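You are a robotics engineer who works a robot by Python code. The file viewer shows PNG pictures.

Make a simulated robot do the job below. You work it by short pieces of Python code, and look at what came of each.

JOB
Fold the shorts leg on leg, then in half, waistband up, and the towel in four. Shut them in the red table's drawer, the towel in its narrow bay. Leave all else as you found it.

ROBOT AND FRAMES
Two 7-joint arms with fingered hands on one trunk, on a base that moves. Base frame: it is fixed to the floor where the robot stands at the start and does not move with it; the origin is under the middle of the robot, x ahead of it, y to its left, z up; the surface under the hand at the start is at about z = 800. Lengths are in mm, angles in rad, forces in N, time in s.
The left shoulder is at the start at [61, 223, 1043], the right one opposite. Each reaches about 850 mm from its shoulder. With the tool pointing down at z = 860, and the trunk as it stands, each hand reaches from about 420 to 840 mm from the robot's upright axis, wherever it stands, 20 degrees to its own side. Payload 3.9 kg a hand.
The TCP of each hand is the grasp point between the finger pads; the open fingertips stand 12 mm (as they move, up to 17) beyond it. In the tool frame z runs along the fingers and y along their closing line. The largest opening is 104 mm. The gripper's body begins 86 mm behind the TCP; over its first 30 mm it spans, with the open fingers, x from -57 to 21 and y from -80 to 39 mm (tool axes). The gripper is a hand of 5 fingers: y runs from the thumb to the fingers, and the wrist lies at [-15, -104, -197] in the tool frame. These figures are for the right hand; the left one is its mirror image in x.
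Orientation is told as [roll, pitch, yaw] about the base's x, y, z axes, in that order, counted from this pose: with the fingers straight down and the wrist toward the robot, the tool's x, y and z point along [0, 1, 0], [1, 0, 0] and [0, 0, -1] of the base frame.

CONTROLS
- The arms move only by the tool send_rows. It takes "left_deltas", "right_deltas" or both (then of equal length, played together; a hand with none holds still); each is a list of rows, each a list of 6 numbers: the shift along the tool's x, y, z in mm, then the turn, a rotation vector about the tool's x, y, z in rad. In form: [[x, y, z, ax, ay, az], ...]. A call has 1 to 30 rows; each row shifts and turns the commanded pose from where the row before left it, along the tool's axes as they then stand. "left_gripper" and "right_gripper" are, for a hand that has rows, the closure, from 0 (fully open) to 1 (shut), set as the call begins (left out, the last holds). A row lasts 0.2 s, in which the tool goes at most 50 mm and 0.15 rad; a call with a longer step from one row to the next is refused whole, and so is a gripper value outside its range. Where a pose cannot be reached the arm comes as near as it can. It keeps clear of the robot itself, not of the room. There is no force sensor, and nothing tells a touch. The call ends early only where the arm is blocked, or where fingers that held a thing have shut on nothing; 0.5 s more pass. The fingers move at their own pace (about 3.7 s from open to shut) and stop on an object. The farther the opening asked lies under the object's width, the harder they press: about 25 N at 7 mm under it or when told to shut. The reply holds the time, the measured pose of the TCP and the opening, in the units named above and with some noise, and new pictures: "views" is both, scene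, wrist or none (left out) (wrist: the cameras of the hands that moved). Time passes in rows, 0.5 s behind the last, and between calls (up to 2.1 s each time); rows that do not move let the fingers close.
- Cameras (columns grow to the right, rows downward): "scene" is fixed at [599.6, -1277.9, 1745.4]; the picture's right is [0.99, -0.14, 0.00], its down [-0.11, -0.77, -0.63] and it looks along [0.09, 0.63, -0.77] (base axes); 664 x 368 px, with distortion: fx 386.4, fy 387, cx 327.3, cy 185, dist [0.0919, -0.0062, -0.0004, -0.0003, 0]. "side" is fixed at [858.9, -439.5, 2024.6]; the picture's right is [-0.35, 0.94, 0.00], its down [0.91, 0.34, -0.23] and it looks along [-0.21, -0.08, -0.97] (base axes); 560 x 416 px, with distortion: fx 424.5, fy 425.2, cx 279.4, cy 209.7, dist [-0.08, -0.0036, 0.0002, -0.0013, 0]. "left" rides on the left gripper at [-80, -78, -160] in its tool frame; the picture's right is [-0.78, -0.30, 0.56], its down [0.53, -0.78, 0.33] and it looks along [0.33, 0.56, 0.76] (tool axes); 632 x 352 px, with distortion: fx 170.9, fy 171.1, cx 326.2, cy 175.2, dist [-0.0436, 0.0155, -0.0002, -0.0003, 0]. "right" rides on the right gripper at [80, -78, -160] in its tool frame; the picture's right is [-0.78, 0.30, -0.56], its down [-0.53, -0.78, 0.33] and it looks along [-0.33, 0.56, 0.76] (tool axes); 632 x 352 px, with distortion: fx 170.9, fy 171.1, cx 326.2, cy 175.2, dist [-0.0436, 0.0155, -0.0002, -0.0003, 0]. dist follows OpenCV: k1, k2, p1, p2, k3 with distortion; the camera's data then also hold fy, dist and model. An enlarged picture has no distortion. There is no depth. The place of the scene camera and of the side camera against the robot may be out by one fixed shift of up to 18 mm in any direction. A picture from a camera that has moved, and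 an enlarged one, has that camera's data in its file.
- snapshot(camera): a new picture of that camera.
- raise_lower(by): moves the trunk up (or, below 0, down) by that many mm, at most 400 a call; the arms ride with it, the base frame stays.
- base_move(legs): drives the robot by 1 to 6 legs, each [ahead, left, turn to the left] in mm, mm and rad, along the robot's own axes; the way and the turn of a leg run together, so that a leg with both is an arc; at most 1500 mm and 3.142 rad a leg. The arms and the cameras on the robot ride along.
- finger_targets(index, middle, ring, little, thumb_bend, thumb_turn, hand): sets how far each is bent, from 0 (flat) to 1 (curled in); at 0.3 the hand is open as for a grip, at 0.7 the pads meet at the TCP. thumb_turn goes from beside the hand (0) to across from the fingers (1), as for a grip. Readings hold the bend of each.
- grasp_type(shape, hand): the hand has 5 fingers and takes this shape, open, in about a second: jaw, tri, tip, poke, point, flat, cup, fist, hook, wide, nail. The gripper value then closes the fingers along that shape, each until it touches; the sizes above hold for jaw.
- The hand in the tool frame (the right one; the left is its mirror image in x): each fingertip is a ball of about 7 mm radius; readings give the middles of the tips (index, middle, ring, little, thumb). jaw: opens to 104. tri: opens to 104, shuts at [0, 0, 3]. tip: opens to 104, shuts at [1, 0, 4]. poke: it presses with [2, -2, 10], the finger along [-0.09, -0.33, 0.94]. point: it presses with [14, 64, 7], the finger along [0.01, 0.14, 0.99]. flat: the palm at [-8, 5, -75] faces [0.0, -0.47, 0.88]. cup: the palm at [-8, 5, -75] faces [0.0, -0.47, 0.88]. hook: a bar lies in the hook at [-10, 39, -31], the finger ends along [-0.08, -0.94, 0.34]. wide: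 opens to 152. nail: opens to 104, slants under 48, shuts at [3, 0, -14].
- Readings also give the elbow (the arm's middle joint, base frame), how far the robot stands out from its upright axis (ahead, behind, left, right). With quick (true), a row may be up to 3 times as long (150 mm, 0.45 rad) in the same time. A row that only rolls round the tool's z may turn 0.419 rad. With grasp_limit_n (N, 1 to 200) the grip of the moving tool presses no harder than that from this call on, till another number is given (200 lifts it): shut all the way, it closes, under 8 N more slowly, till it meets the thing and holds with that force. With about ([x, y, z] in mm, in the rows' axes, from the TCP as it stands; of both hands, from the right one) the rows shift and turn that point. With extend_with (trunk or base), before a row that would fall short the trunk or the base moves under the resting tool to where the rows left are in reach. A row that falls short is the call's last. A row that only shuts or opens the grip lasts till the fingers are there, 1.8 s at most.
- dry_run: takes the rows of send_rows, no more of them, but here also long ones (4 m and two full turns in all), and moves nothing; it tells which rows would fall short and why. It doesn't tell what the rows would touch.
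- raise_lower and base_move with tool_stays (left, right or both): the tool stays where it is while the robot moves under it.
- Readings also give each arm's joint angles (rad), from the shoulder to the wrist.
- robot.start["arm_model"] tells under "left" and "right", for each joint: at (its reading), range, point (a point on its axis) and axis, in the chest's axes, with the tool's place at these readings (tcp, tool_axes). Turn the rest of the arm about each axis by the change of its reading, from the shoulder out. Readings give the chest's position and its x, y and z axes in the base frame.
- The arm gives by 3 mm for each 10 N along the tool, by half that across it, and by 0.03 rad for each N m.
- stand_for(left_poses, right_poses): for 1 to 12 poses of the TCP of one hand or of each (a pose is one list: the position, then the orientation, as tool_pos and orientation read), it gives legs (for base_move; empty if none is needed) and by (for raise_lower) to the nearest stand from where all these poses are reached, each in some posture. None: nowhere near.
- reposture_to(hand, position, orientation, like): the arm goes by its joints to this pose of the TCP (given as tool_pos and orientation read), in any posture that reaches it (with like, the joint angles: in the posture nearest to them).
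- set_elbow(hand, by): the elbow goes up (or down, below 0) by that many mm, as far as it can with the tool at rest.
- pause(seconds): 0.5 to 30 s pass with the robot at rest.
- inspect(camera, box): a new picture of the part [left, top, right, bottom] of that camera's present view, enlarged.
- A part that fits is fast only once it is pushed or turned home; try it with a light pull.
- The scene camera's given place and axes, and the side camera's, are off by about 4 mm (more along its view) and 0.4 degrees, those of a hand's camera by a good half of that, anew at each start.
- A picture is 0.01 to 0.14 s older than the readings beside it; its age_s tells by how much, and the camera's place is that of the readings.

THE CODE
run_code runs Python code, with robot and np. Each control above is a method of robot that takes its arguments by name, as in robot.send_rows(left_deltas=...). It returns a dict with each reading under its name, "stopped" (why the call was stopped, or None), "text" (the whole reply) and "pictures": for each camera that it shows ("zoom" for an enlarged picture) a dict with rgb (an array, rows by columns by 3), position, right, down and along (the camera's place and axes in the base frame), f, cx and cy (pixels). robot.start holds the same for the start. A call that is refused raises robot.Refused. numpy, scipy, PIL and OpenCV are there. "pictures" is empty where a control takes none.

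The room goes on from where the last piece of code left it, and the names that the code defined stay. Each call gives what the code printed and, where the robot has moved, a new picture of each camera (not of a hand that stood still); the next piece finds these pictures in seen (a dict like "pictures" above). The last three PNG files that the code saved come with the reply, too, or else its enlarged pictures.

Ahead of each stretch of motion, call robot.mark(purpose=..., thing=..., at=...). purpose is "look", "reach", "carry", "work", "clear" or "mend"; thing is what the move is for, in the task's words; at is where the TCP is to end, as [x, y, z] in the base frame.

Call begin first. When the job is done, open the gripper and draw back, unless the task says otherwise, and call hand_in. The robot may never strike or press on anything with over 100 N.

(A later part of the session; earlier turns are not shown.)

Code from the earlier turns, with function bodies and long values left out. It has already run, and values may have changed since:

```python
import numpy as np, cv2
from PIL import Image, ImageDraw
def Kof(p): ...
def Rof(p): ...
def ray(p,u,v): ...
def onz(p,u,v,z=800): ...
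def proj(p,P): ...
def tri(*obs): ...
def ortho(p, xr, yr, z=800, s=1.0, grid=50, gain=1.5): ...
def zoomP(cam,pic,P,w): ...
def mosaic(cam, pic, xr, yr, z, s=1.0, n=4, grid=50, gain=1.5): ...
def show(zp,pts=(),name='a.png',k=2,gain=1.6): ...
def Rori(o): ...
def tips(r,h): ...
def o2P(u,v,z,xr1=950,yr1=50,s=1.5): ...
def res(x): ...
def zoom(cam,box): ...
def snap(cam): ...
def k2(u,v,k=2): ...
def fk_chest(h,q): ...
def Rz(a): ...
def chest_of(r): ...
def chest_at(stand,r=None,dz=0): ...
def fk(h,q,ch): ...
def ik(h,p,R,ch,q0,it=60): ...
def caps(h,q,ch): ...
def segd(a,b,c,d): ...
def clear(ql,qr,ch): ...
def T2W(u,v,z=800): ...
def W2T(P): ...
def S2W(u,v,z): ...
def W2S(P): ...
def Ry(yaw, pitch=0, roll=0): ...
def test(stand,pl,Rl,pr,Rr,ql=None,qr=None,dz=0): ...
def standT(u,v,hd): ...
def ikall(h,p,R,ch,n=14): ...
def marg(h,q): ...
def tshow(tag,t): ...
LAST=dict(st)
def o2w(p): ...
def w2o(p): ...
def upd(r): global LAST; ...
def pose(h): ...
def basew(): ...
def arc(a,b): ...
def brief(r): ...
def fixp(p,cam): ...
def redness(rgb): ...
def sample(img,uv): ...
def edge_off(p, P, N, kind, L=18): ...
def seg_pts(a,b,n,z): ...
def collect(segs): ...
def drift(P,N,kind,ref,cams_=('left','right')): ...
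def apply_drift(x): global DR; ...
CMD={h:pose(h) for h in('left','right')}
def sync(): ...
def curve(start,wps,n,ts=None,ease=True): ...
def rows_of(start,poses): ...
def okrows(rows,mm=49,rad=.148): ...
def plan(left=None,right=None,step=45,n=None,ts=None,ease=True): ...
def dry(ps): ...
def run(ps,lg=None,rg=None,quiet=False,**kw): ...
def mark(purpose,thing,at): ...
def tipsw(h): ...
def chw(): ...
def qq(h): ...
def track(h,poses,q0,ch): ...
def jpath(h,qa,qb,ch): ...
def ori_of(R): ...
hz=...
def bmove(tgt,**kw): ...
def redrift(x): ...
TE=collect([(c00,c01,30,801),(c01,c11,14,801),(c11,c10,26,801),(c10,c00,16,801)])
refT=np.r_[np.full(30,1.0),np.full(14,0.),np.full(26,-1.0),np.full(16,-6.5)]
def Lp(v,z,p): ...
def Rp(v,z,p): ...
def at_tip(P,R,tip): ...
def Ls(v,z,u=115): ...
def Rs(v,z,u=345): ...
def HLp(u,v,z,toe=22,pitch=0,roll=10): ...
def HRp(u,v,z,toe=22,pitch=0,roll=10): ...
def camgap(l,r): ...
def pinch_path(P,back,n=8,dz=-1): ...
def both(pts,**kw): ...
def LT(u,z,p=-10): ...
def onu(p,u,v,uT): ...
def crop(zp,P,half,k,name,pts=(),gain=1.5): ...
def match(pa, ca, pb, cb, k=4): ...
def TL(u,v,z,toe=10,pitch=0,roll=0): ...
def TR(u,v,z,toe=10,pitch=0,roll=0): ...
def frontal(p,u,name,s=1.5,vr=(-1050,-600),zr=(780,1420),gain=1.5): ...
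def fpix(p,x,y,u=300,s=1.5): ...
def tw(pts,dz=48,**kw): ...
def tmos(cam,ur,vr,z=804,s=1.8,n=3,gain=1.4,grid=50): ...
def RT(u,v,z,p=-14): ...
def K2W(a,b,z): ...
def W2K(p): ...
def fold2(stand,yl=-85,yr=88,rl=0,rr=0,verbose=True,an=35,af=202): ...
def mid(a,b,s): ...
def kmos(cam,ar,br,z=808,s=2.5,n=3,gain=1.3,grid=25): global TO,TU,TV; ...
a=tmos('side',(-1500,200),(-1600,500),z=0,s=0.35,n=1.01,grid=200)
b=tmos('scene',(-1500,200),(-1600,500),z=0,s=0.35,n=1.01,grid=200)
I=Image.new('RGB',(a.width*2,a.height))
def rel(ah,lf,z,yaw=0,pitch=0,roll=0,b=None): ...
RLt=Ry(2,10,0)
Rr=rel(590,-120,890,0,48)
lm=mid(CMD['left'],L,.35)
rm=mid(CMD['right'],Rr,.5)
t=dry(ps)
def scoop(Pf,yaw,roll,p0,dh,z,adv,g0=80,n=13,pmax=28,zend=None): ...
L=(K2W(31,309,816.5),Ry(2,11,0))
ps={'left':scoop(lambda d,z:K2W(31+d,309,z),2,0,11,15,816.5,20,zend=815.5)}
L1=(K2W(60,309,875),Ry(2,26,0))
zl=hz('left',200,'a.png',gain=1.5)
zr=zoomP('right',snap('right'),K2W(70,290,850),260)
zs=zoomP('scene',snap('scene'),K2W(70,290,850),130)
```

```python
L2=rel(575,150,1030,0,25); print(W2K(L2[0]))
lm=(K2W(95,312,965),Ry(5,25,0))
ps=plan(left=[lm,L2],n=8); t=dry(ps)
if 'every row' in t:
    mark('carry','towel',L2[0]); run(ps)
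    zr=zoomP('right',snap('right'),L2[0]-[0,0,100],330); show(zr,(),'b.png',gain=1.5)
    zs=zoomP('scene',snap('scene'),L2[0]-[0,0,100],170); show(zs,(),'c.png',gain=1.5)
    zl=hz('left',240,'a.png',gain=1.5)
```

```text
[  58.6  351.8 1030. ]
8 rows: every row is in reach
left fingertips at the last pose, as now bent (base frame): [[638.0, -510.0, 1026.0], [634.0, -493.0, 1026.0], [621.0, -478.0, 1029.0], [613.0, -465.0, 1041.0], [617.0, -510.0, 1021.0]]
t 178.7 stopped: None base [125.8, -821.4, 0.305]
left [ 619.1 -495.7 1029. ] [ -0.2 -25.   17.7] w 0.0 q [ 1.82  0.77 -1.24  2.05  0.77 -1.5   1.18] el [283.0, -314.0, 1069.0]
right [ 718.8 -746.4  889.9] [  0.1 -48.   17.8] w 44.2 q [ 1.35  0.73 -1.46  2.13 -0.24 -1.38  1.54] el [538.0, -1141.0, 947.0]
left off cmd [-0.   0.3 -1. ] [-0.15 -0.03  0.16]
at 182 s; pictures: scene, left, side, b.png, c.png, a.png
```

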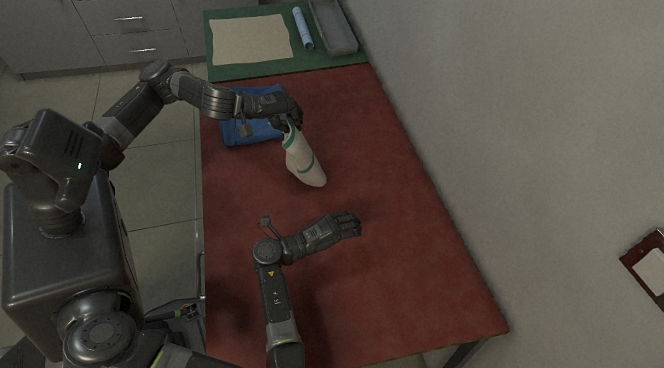

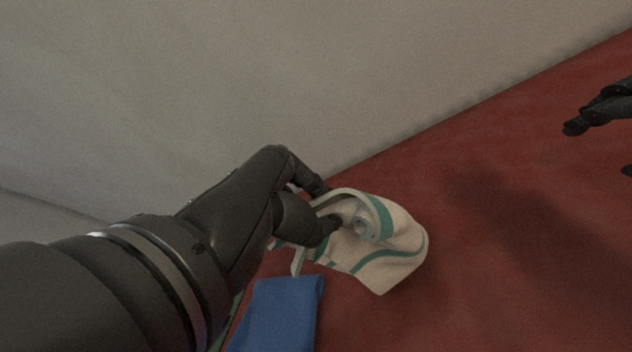

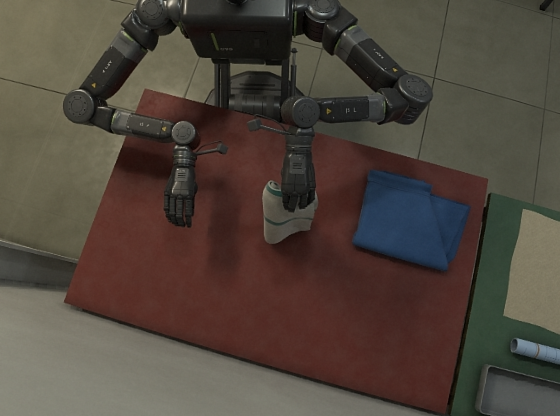

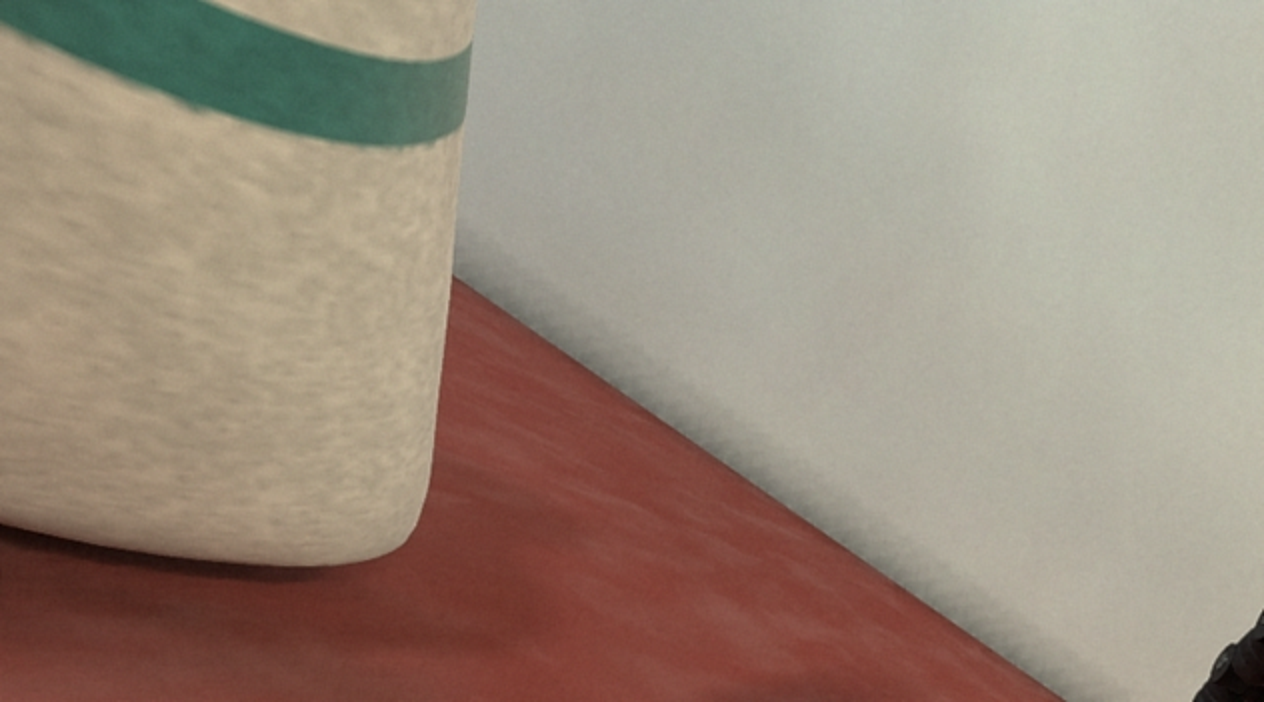

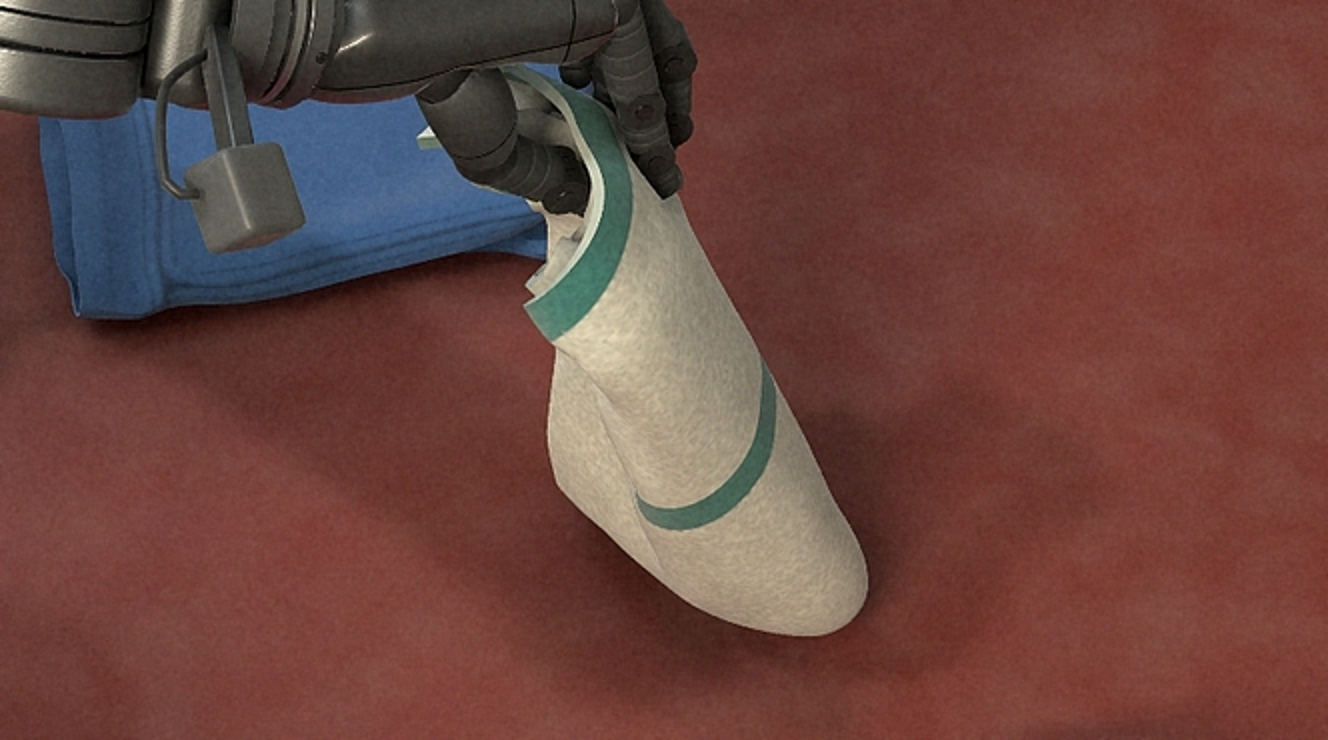

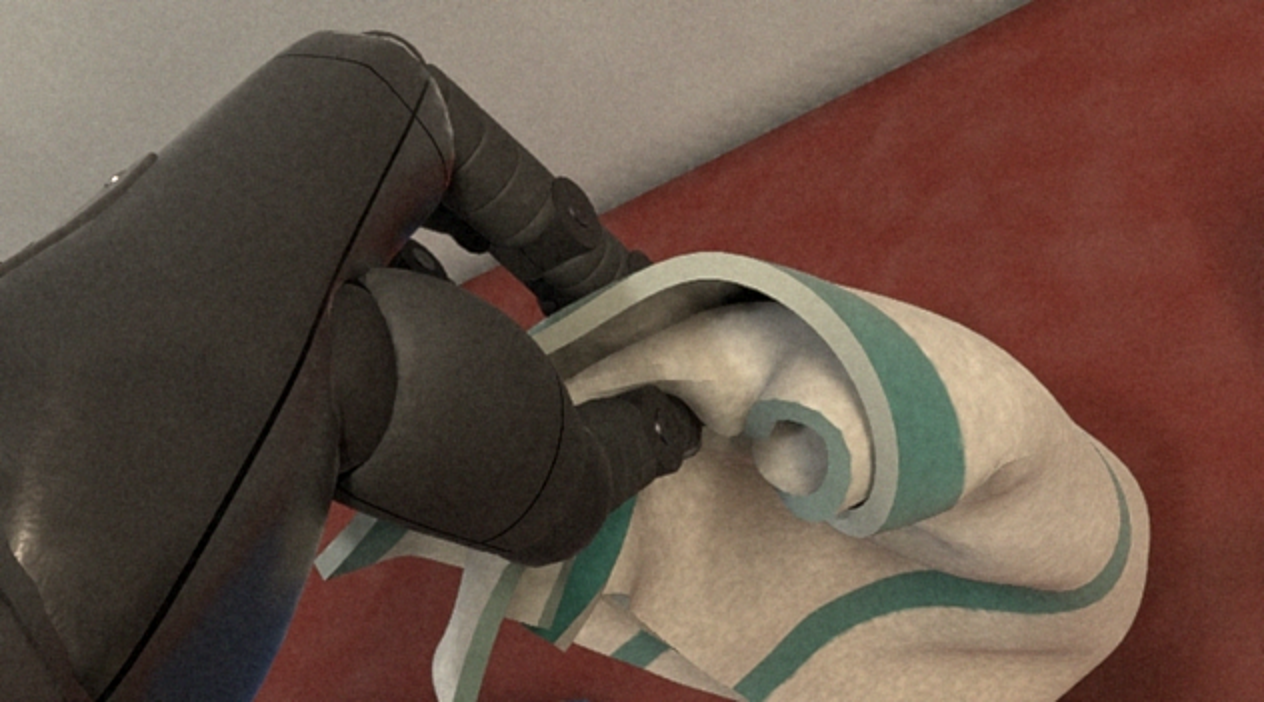

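```python
S4=standT(-790,-695,5)
# check the pull with my arm model first
ch=chest_at(S4); q=np.array(LAST['right_joint angles'])
for u in(-200,-90,-30,-150,-280,-380,-420):
    q,e,a=ik('right',T2W(u,-752,880 if u==-200 else 728),Ry(5,50,0),ch,q); print(u,round(e,1),round(a,3),q.round(2),marg('right',q),W2T(fk('right',q,ch)[2][3]))
mark('reach','drawer',T2W(-200,-815,890))
r=bmove(S4); sync()
CEN=tuple(T2W(-30,-767,0)[:2]); dx=drift(TE[0],TE[1],'any',refT)
```

```text
-200 0.0 0.0 [ 1.03  0.48 -1.17  2.04 -0.45 -1.37  1.27] 0.47 [ -499.23 -1049.59   852.99]
-90 0.0 0.0 [ 0.88  0.27 -1.07  1.33 -0.81 -0.86  1.59] 0.67 [-515.45 -986.07  805.27]
-30 0.0 0.0 [ 1.    0.16 -1.06  1.01 -0.87 -0.71  1.71] 0.56 [-484.24 -949.47  828.27]
-150 0.0 0.0 [ 0.74  0.34 -1.04  1.57 -0.84 -0.95  1.5 ] 0.74 [ -554.19 -1006.24   781.65]
-280 0.0 0.0 [ 0.38  0.39 -0.98  1.96 -1.02 -1.06  1.35] 0.55 [ -656.   -1023.8    742.76]
-380 0.0 0.0 [ 0.1   0.42 -1.01  2.16 -1.26 -1.1   1.33] 0.35 [ -742.17 -1030.99   736.72]
-420 0.0 0.0 [ 0.    0.44 -1.05  2.21 -1.37 -1.13  1.35] 0.3 [ -773.51 -1036.19   741.65]
t 185.3 stopped: None base [-435.2, -730.5, 0.083]
left [ 118.5 -523.7 1029.1] [ -0.1 -25.    5. ] w 0.0 q [ 1.82  0.78 -1.24  2.05  0.77 -1.5   1.18] el [-168.0, -264.0, 1069.0]
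right [ 160.7 -790.5  890.5] [  0.1 -48.    5.1] w 44.2 q [ 1.35  0.73 -1.46  2.13 -0.24 -1.38  1.54] el [-100.0, -1128.0, 947.0]
base T [-774.81 -707.09    0.  ] 5.514610764792704
left 16 [-3.  -5.3 -1.4 -4.8 -3.9 -2.8 -3.5 -3.  -4.2 -2.  -3.1 -0.7 -3.4 -2.5 -1.7 -1.3]
right 12 [-3.6 -2.  -2.9 -1.1 -1.5 -0.8 -0.8 -1.1 -1.2 -1.1 -3.3 -1.3]
shift at (np.float64(304.96261374470146), np.float64(-729.6960057187986)) [2.03 0.18] turn deg -0.15521145442426384 rms 0.987574891025482
at 186 s; pictures: scene, right, left, side
```

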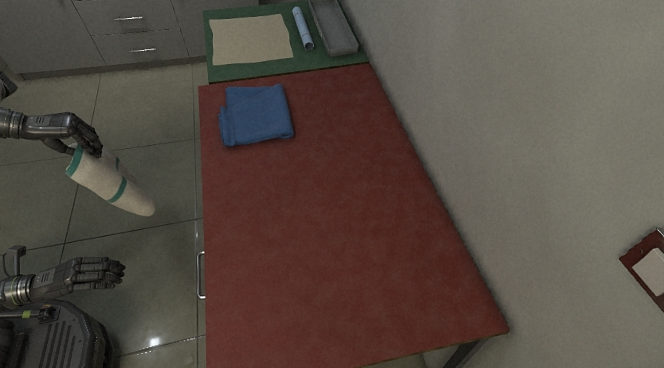

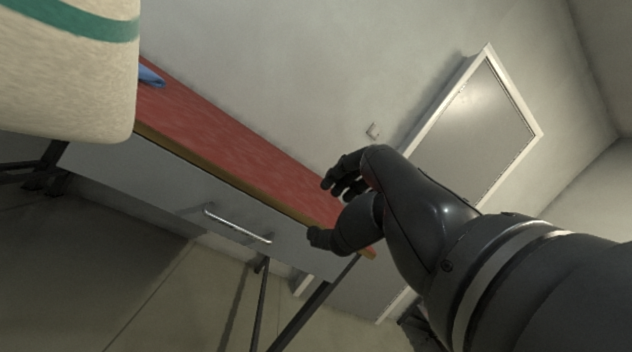

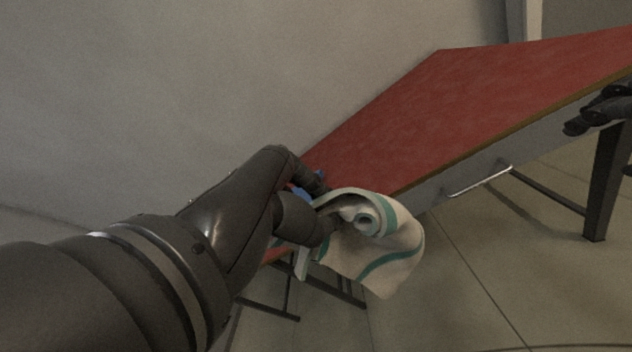

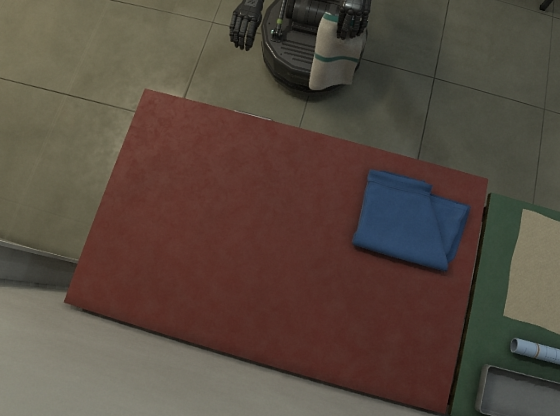

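```python
apply_drift(dx); sync()
zr0=zoomP('right',snap('right'),T2W(-31.5,-767,725),130); zl0=zoomP('left',snap('left'),T2W(-31.5,-767,725),130)
HP=[T2W(-31.5,v,725) for v in(-701,-734,-767,-800,-833)]
RH=Ry(5,50,0); Hh=T2W(-31.5,-752,725)
pre=(Hh-RH[:,2]*55,RH)
ps=plan(right=[pre],n=6); t=dry(ps)
if 'every row' in t:
    mark('reach','drawer handle',pre[0]); run(ps,rg=.62)
    zr=zoomP('right',snap('right'),T2W(-31.5,-760,725),200); show(zr,HP,'a.png',gain=1.8); show(zr0,HP,'b.png',gain=1.8); show(zl0,HP,'c.png',gain=1.8)
```

```text
6 rows: every row is in reach
right fingertips at the last pose, as now bent (base frame): [[287.0, -716.0, 780.0], [288.0, -733.0, 780.0], [287.0, -749.0, 782.0], [280.0, -766.0, 793.0], [249.0, -725.0, 735.0]]
t 191.5 stopped: None base [-435.3, -730.4, 0.083]
left [ 121.4 -522.6 1028.7] [ -0.1 -25.    5. ] w 0.0 q [ 1.82  0.78 -1.24  2.05  0.77 -1.5   1.18] el [-168.0, -264.0, 1069.0]
right [ 259.9 -718.1  760. ] [ -0.2 -49.9   4.6] w 39.8 q [ 1.2   0.37 -1.53  1.43 -0.54 -1.11  1.79] el [-79.0, -1021.0, 884.0]
right off cmd [-0.3  0.5 -0.4] [-0.16  0.08  0.01]
at 192 s; pictures: scene, right, side, a.png, b.png, c.png
```

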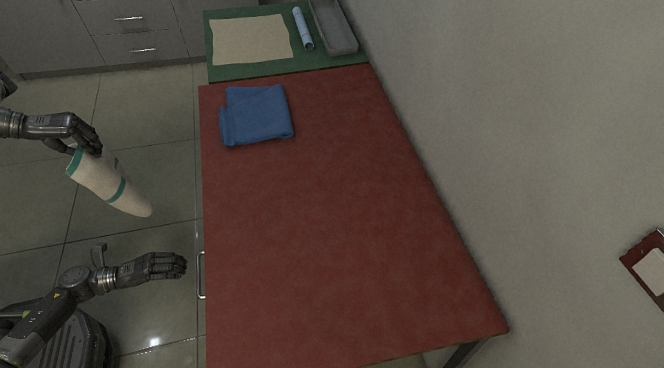

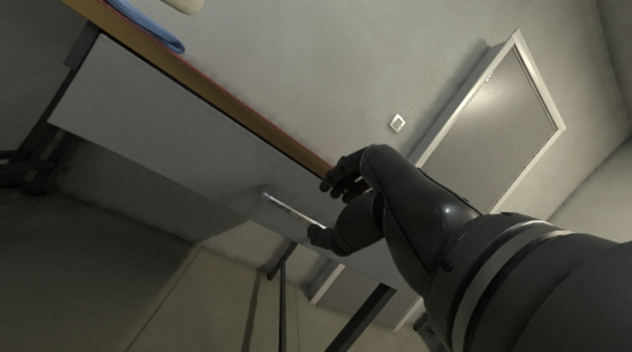

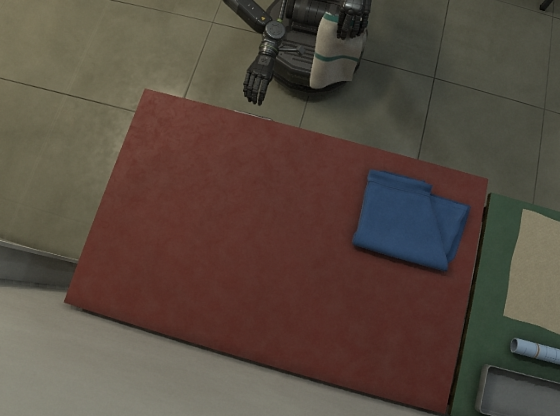

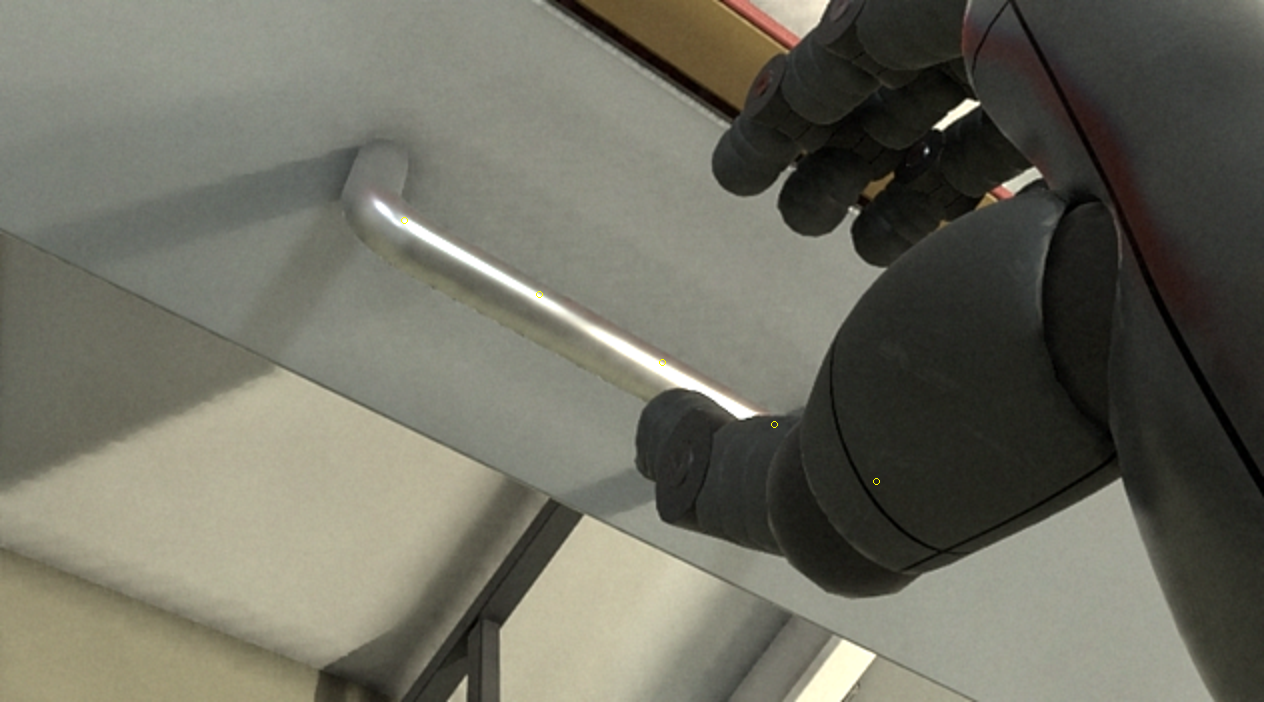

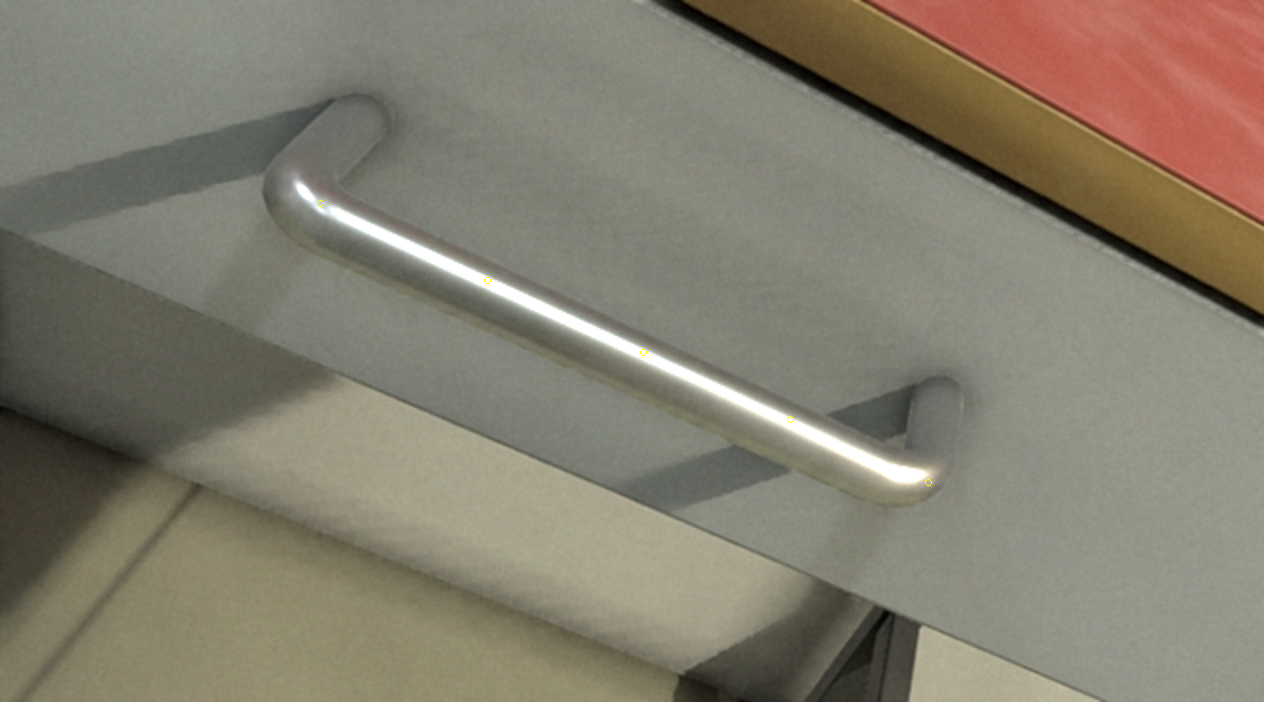

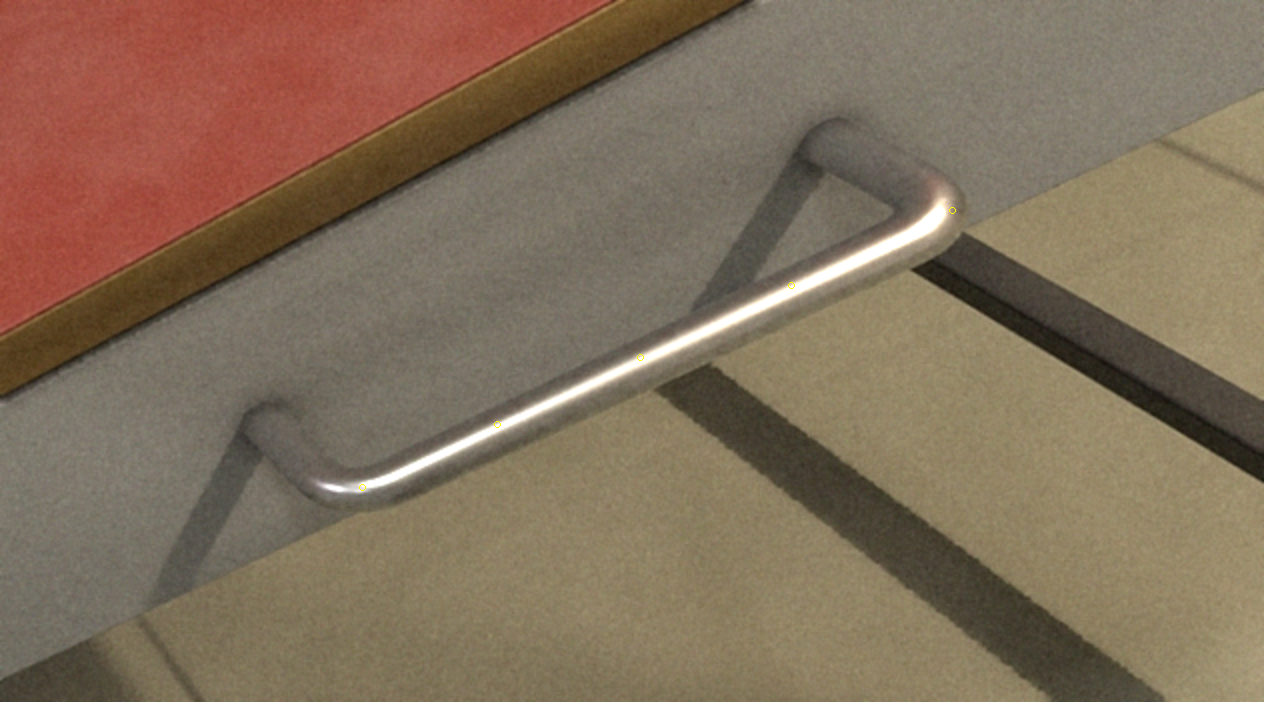

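```python
G=(T2W(-27.5,-749,719.5),RH)
mark('reach','drawer handle',G[0]); run(plan(right=[G],n=5),rg=.71)
mark('work','drawer handle',G[0]); r=run({'right':[G]*5},rg=1)
print(r['right_bend'],[W2T(p) for p in tipsw('right')])
if r['right_width']>4:
    E=(T2W(-27.5-230,-749,719.5),RH)
    mark('work','drawer',E[0]); r=run(plan(right=[E],n=13))
    print(r['right_width'],W2T(pose('right')[0]))
    tmos('side',(-420,100),(-1130,-400),z=775,s=1.6).save('a.png'); tmos('scene',(-420,100),(-1130,-400),z=775,s=1.6).save('b.png')
```

```text
t 193.8 stopped: None base [-435.3, -730.4, 0.083]
left [ 121.5 -522.4 1028.8] [ -0.2 -24.9   5. ] w 0.0 q [ 1.82  0.78 -1.24  2.05  0.77 -1.5   1.18] el [-168.0, -264.0, 1069.0]
right [ 305.9 -711.3  719.3] [ -0.2 -49.8   4.6] w 28.6 q [ 1.2   0.24 -1.55  1.08 -0.62 -0.95  1.95] el [-74.0, -978.0, 877.0]
right off cmd [ 0.   0.3 -0.2] [-0.13  0.2   0.06]
t 196.3 stopped: None base [-435.3, -730.4, 0.083]
left [ 121.6 -522.1 1028.7] [ -0.2 -24.9   5.1] w 0.0 q [ 1.82  0.78 -1.24  2.05  0.77 -1.5   1.18] el [-168.0, -264.0, 1069.0]
right [ 307.5 -711.7  718.4] [ -1.4 -50.    5.5] w 1.2 q [ 1.2   0.24 -1.55  1.07 -0.62 -0.95  1.94] el [-74.0, -977.0, 877.0]
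right off cmd [ 1.6 -0.2 -1.1] [-0.88 -0.1   0.05]
[0.7, 0.7, 0.68, 0.71, 0.69, 1.0] [array([ -18.15, -742.49,  721.32]), array([ -18.05, -759.47,  722.94]), array([ -19.29, -777.53,  725.45]), array([ -31.14, -792.05,  731.44]), array([ -29.21, -748.48,  709.93])]
at 196 s; pictures: scene, right, side
```

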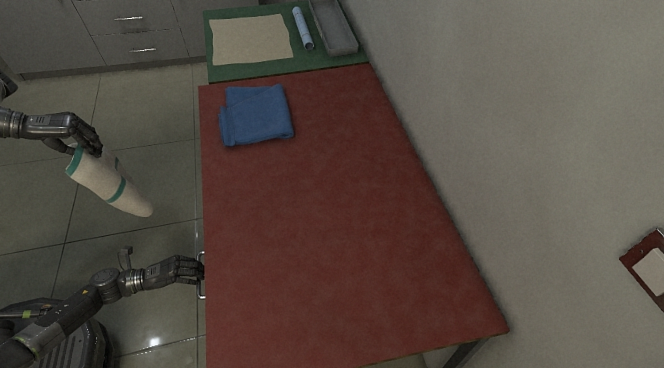

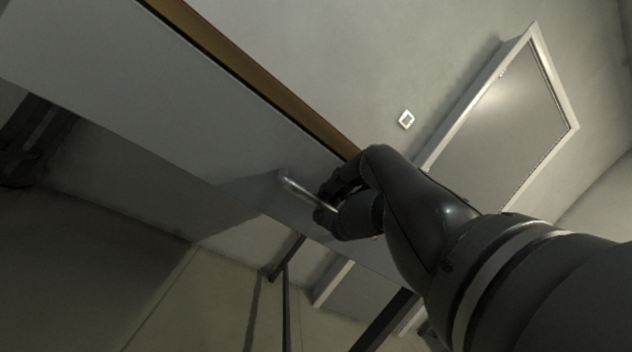

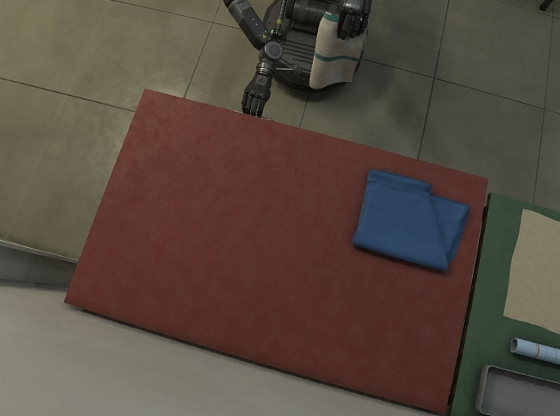

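```python
E=(T2W(-27.5-230,-749,719.5),RH)
mark('work','drawer',E[0]); r=run(plan(right=[E],n=13))
print(r['right_width'],W2T(pose('right')[0]))
tmos('side',(-420,100),(-1130,-400),z=775,s=1.6).save('a.png'); tmos('scene',(-420,100),(-1130,-400),z=775,s=1.6).save('b.png')
```

```text
t 199.4 stopped: None base [-435.3, -730.4, 0.083]
left [ 122.3 -522.3 1028.3] [ -0.2 -24.9   5. ] w 0.0 q [ 1.82  0.78 -1.24  2.05  0.77 -1.5   1.18] el [-168.0, -264.0, 1070.0]
right [  84.2 -732.2  717.7] [ -1.2 -50.1   5.5] w 1.0 q [ 0.98  0.49 -1.68  1.9  -0.77 -1.53  1.74] el [-130.0, -1063.0, 836.0]
right off cmd [ 7.4 -0.6 -1.8] [-0.76 -0.15  0.18]
1.0 [-250.13 -750.26  717.7 ]
at 200 s; pictures: scene, right, side, a.png, b.png
```

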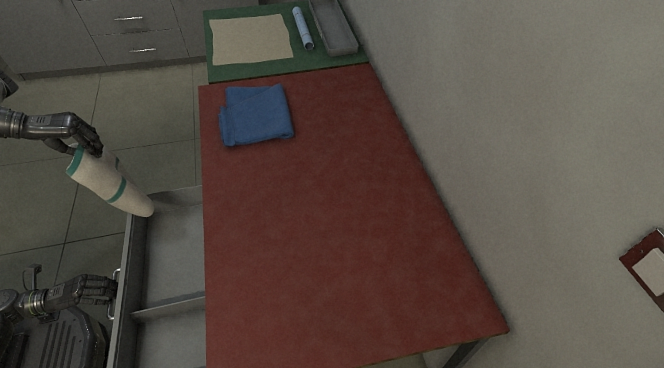

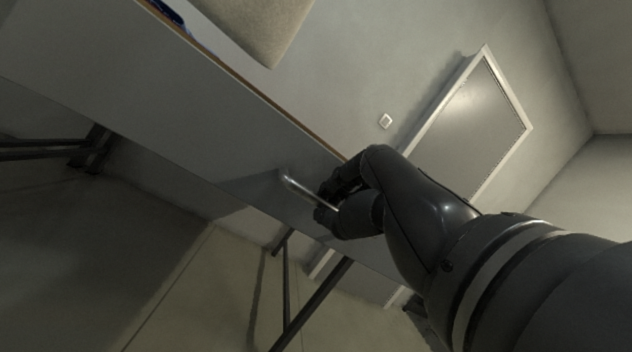

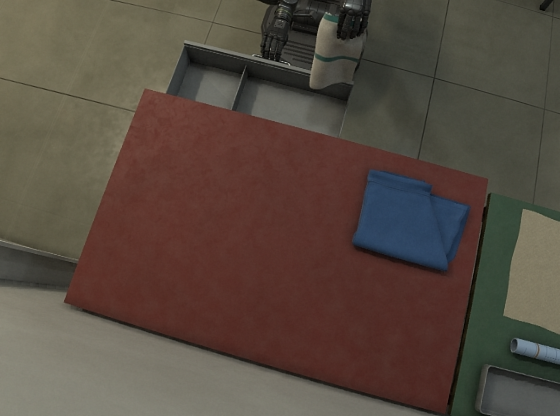

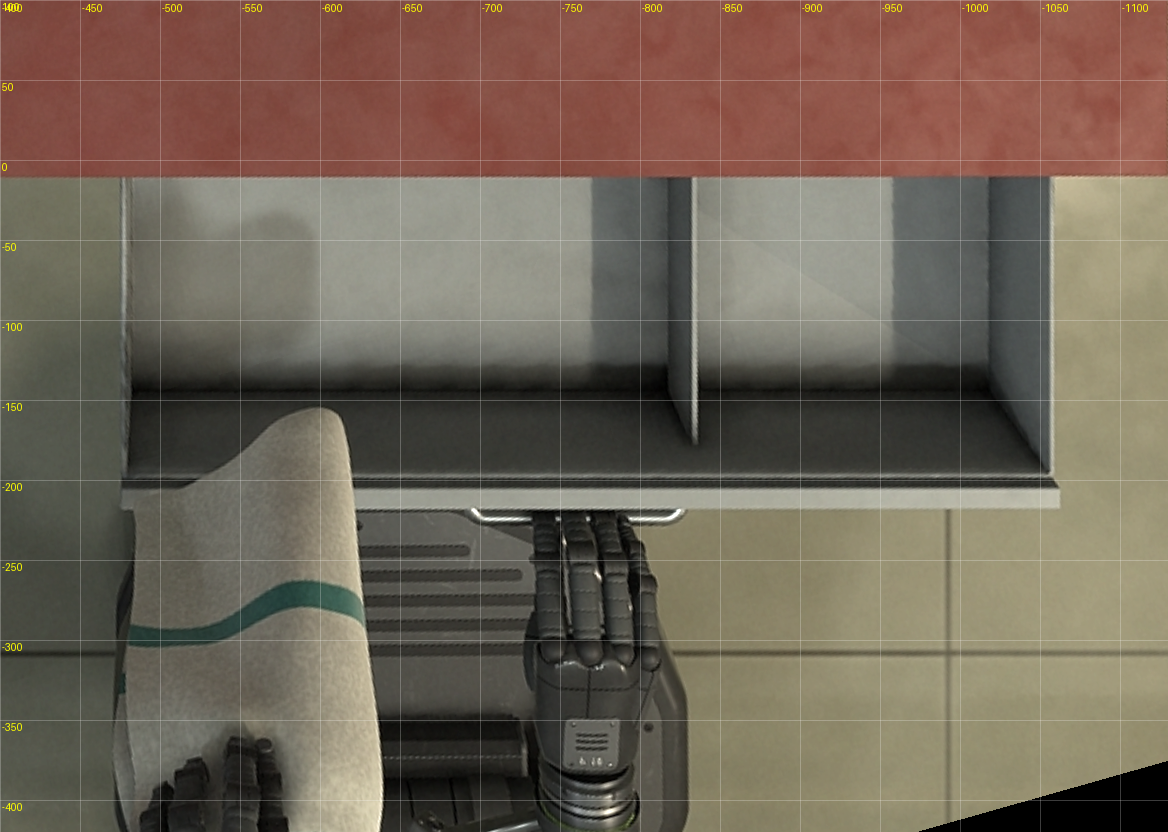

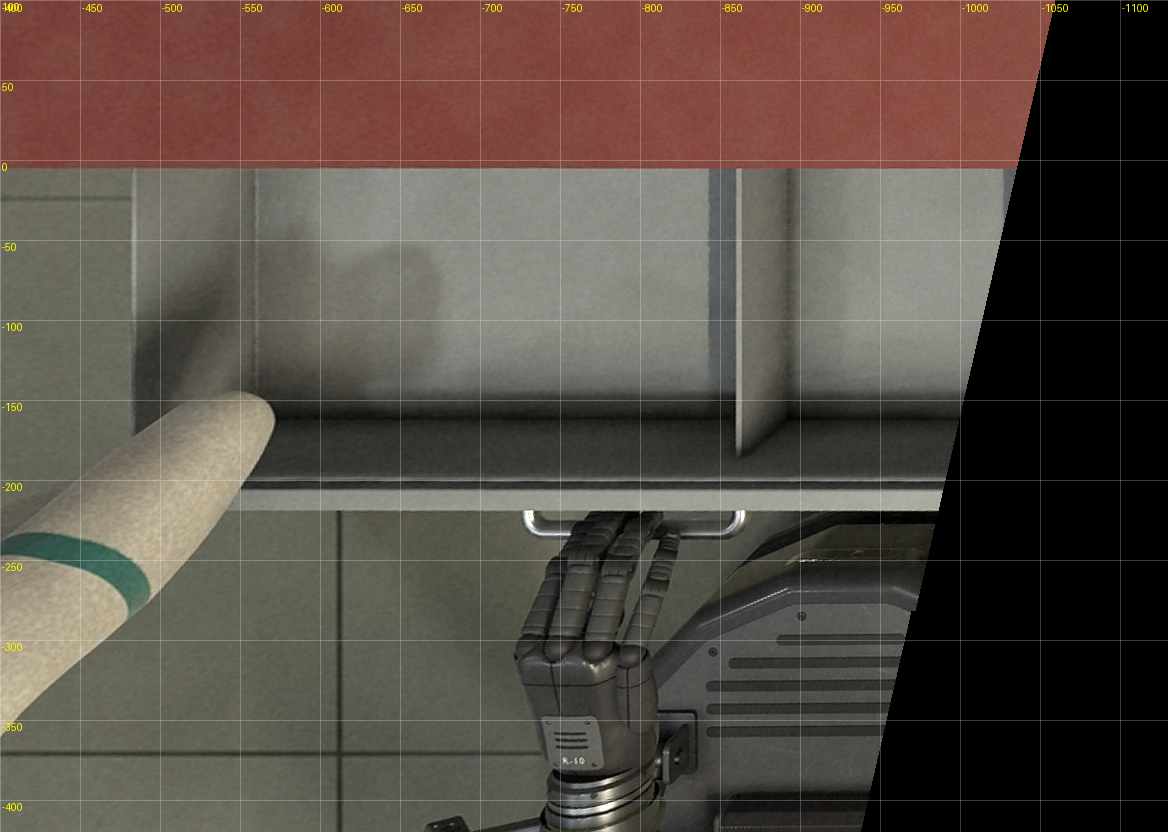

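```python
pl=snap('left'); Image.fromarray(np.clip(pl['rgb']*1.6,0,255).astype(np.uint8)).resize((1264,704),Image.BICUBIC).save('a.png')
zl=zoomP('left',pl,T2W(-20,-850,690),220); show(zl,[T2W(u,-842,680) for u in(-200,-100,0,100,200)],'b.png',gain=2.5)
```

```text
at 200 s; pictures: a.png, b.png
```

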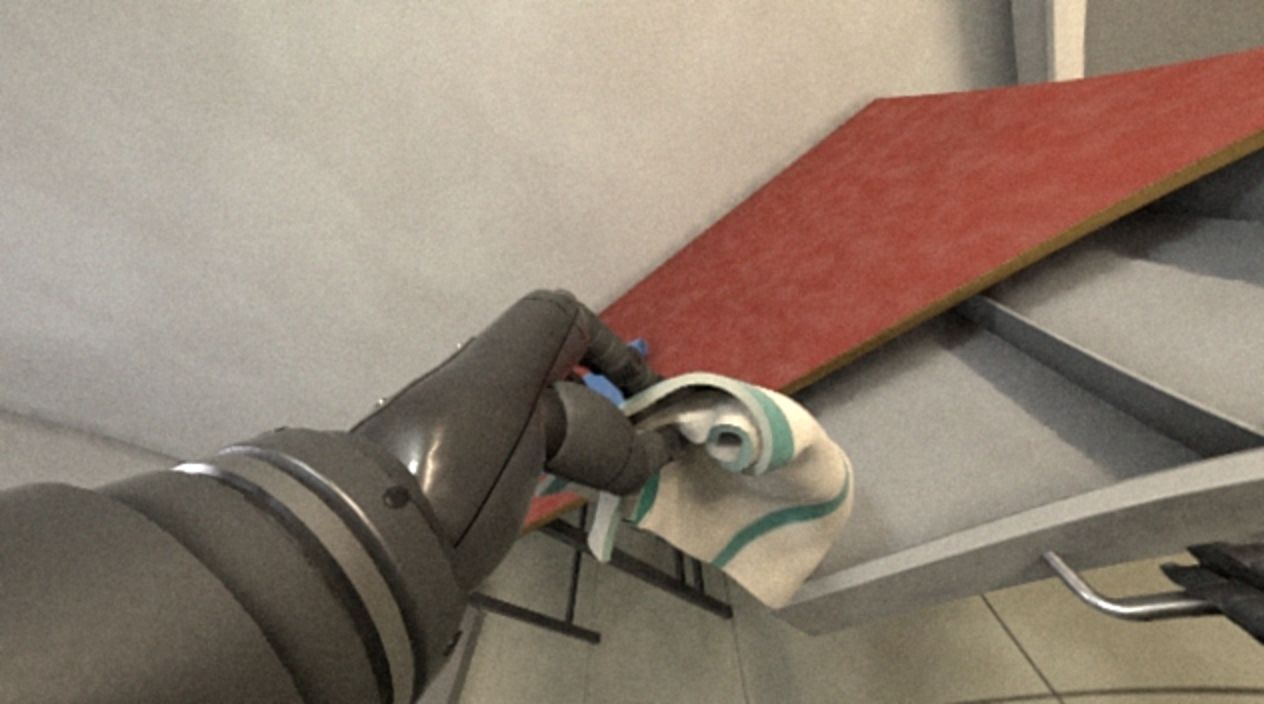

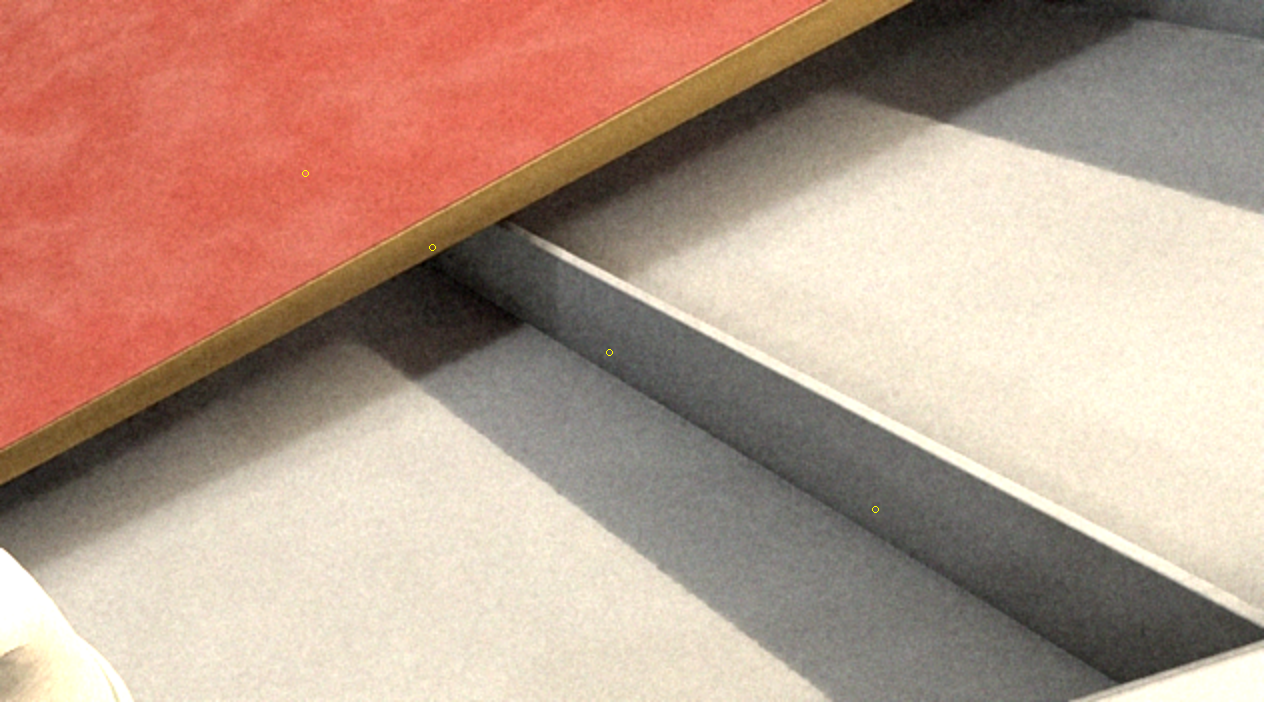

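```python
u=-257.5; mark('work','drawer',T2W(-370,-749,719.5))
for i in range(8):
    u-=15; r=run(plan(right=[(T2W(u,-749,719.5),RH)],n=2,ease=False),quiet=True)
    lag=W2T(pose('right')[0])[0]-u; print(u,round(lag,1),r['right_width'],r['time_s'],r['stopped'])
    if lag>10.5 or r['stopped'] or r['right_width']>4: break
tmos('side',(-460,60),(-1130,-400),z=775,s=1.6).save('a.png')
```

```text
-272.5 7.7 1.0 200.4 None
-287.5 8.2 1.0 201.2 None
-302.5 8.2 1.0 202.1 None
-317.5 8.2 1.0 202.9 None
-332.5 8.3 1.0 203.8 None
-347.5 8.4 1.0 204.7 None
-362.5 8.6 1.0 205.6 None
-377.5 8.2 1.0 206.4 None
at 207 s; pictures: scene, right, side, a.png
```

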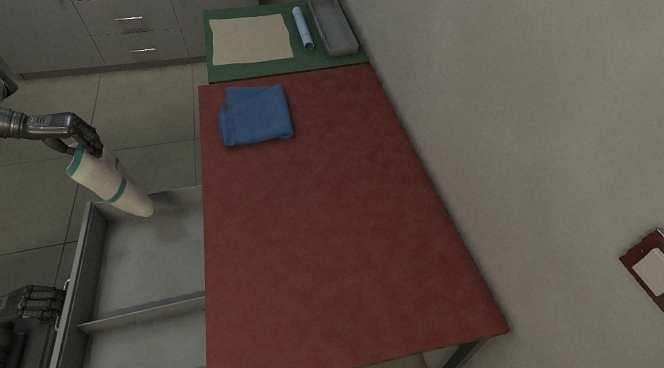

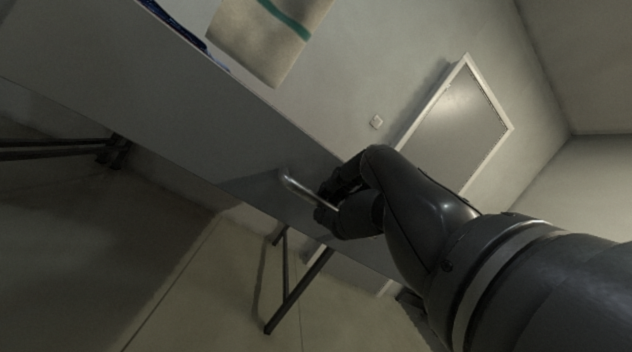

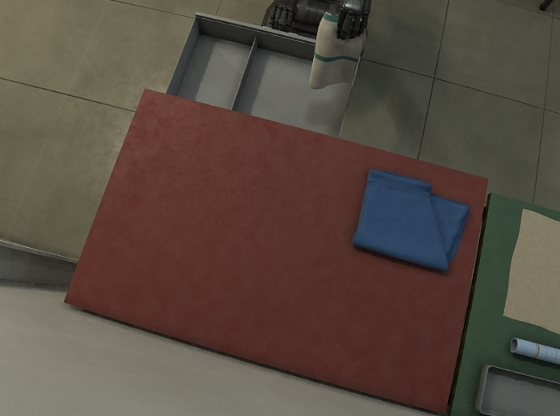

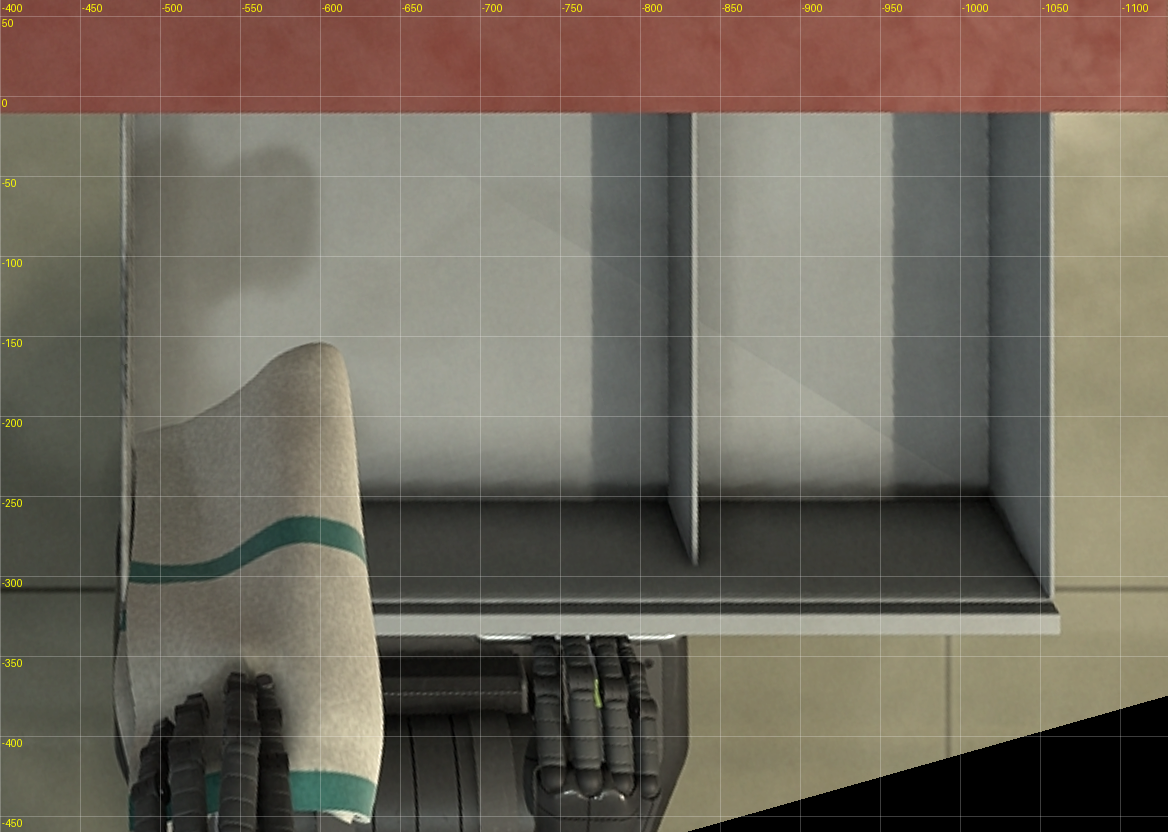

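```python
TP=[(-110,1010,20),(-85,889,15),(-170,810,5),(-225,715,-10)]
def tb(S,tag):
    ch=chest_at(S); q=np.array(LAST['left_joint angles']); o=[]
    for u,z,p in TP:
        q,e,a=ik('left',T2W(u,-948,z),Ry(5,p,0),ch,q); pts=fk('left',q,ch)[2]
        o.append((round(e),marg('left',q),round(np.linalg.norm(pts[5]-pts[1])),q.round(1).tolist()))
    print(tag); [print('   ',x) for x in o]
for u,v,h in((-775,-707,-20),(-740,-800,-20),(-700,-850,-15),(-700,-950,-10),(-690,-1000,0),(-660,-850,-20)):
    tb(standT(u,v,h),(u,v,h))
print(LAST['stands out'])
```

```text
(-775, -707, -20)
    (0, 0.42, 547, [1.9, 0.1, -1.5, 1.2, 0.7, -1.6, 1.4])
    (0, 0.55, 560, [1.8, 0.1, -1.5, 1.1, 0.7, -1.4, 1.4])
    (0, 0.46, 526, [1.6, 0.2, -1.5, 1.3, 0.7, -1.6, 1.6])
    (0, 0.52, 535, [1.5, 0.2, -1.5, 1.2, 0.8, -1.5, 1.6])
(-740, -800, -20)
    (0, 0.36, 457, [2.1, 0.4, -1.7, 1.7, 0.9, -1.6, 1.6])
    (0, 0.48, 470, [1.8, 0.5, -1.7, 1.6, 0.7, -1.5, 1.6])
    (0, 0.4, 433, [1.7, 0.5, -1.7, 1.8, 0.8, -1.6, 1.8])
    (0, 0.51, 445, [1.5, 0.4, -1.7, 1.7, 0.9, -1.5, 1.8])
(-700, -850, -15)
    (0, 0.35, 415, [2.2, 0.5, -1.7, 1.8, 0.9, -1.7, 1.7])
    (0, 0.45, 428, [1.9, 0.5, -1.7, 1.8, 0.8, -1.6, 1.7])
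    (0, 0.38, 390, [1.8, 0.5, -1.7, 1.9, 0.8, -1.6, 1.9])
    (0, 0.48, 403, [1.6, 0.5, -1.7, 1.9, 0.9, -1.5, 1.9])
(-700, -950, -10)
    (0, 0.38, 377, [2.1, 0.7, -1.6, 2.0, 0.9, -1.6, 1.5])
    (0, 0.5, 392, [1.8, 0.7, -1.6, 1.9, 0.7, -1.5, 1.6])
    (0, 0.41, 348, [1.7, 0.7, -1.7, 2.1, 0.7, -1.6, 1.7])
    (0, 0.46, 362, [1.5, 0.7, -1.7, 2.0, 0.8, -1.5, 1.7])
(-690, -1000, 0)
    (0, 0.46, 385, [2.0, 0.6, -1.5, 2.0, 0.9, -1.5, 1.4])
    (0, 0.58, 402, [1.8, 0.6, -1.6, 1.9, 0.7, -1.4, 1.5])
    (0, 0.44, 356, [1.7, 0.6, -1.6, 2.1, 0.7, -1.5, 1.6])
    (0, 0.49, 369, [1.5, 0.6, -1.7, 2.0, 0.8, -1.4, 1.6])
(-660, -850, -20)
    (0, 0.27, 370, [2.3, 0.6, -1.8, 2.0, 1.0, -1.7, 1.8])
    (0, 0.36, 378, [2.0, 0.6, -1.8, 2.0, 0.8, -1.7, 1.8])
    (0, 0.3, 344, [1.8, 0.5, -1.8, 2.1, 0.9, -1.7, 2.0])
    (0, 0.41, 358, [1.6, 0.5, -1.8, 2.1, 0.9, -1.6, 2.0])
[610.0, 420.0, 510.0, 430.0]
at 207 s; pictures: none, as the robot has not moved
```

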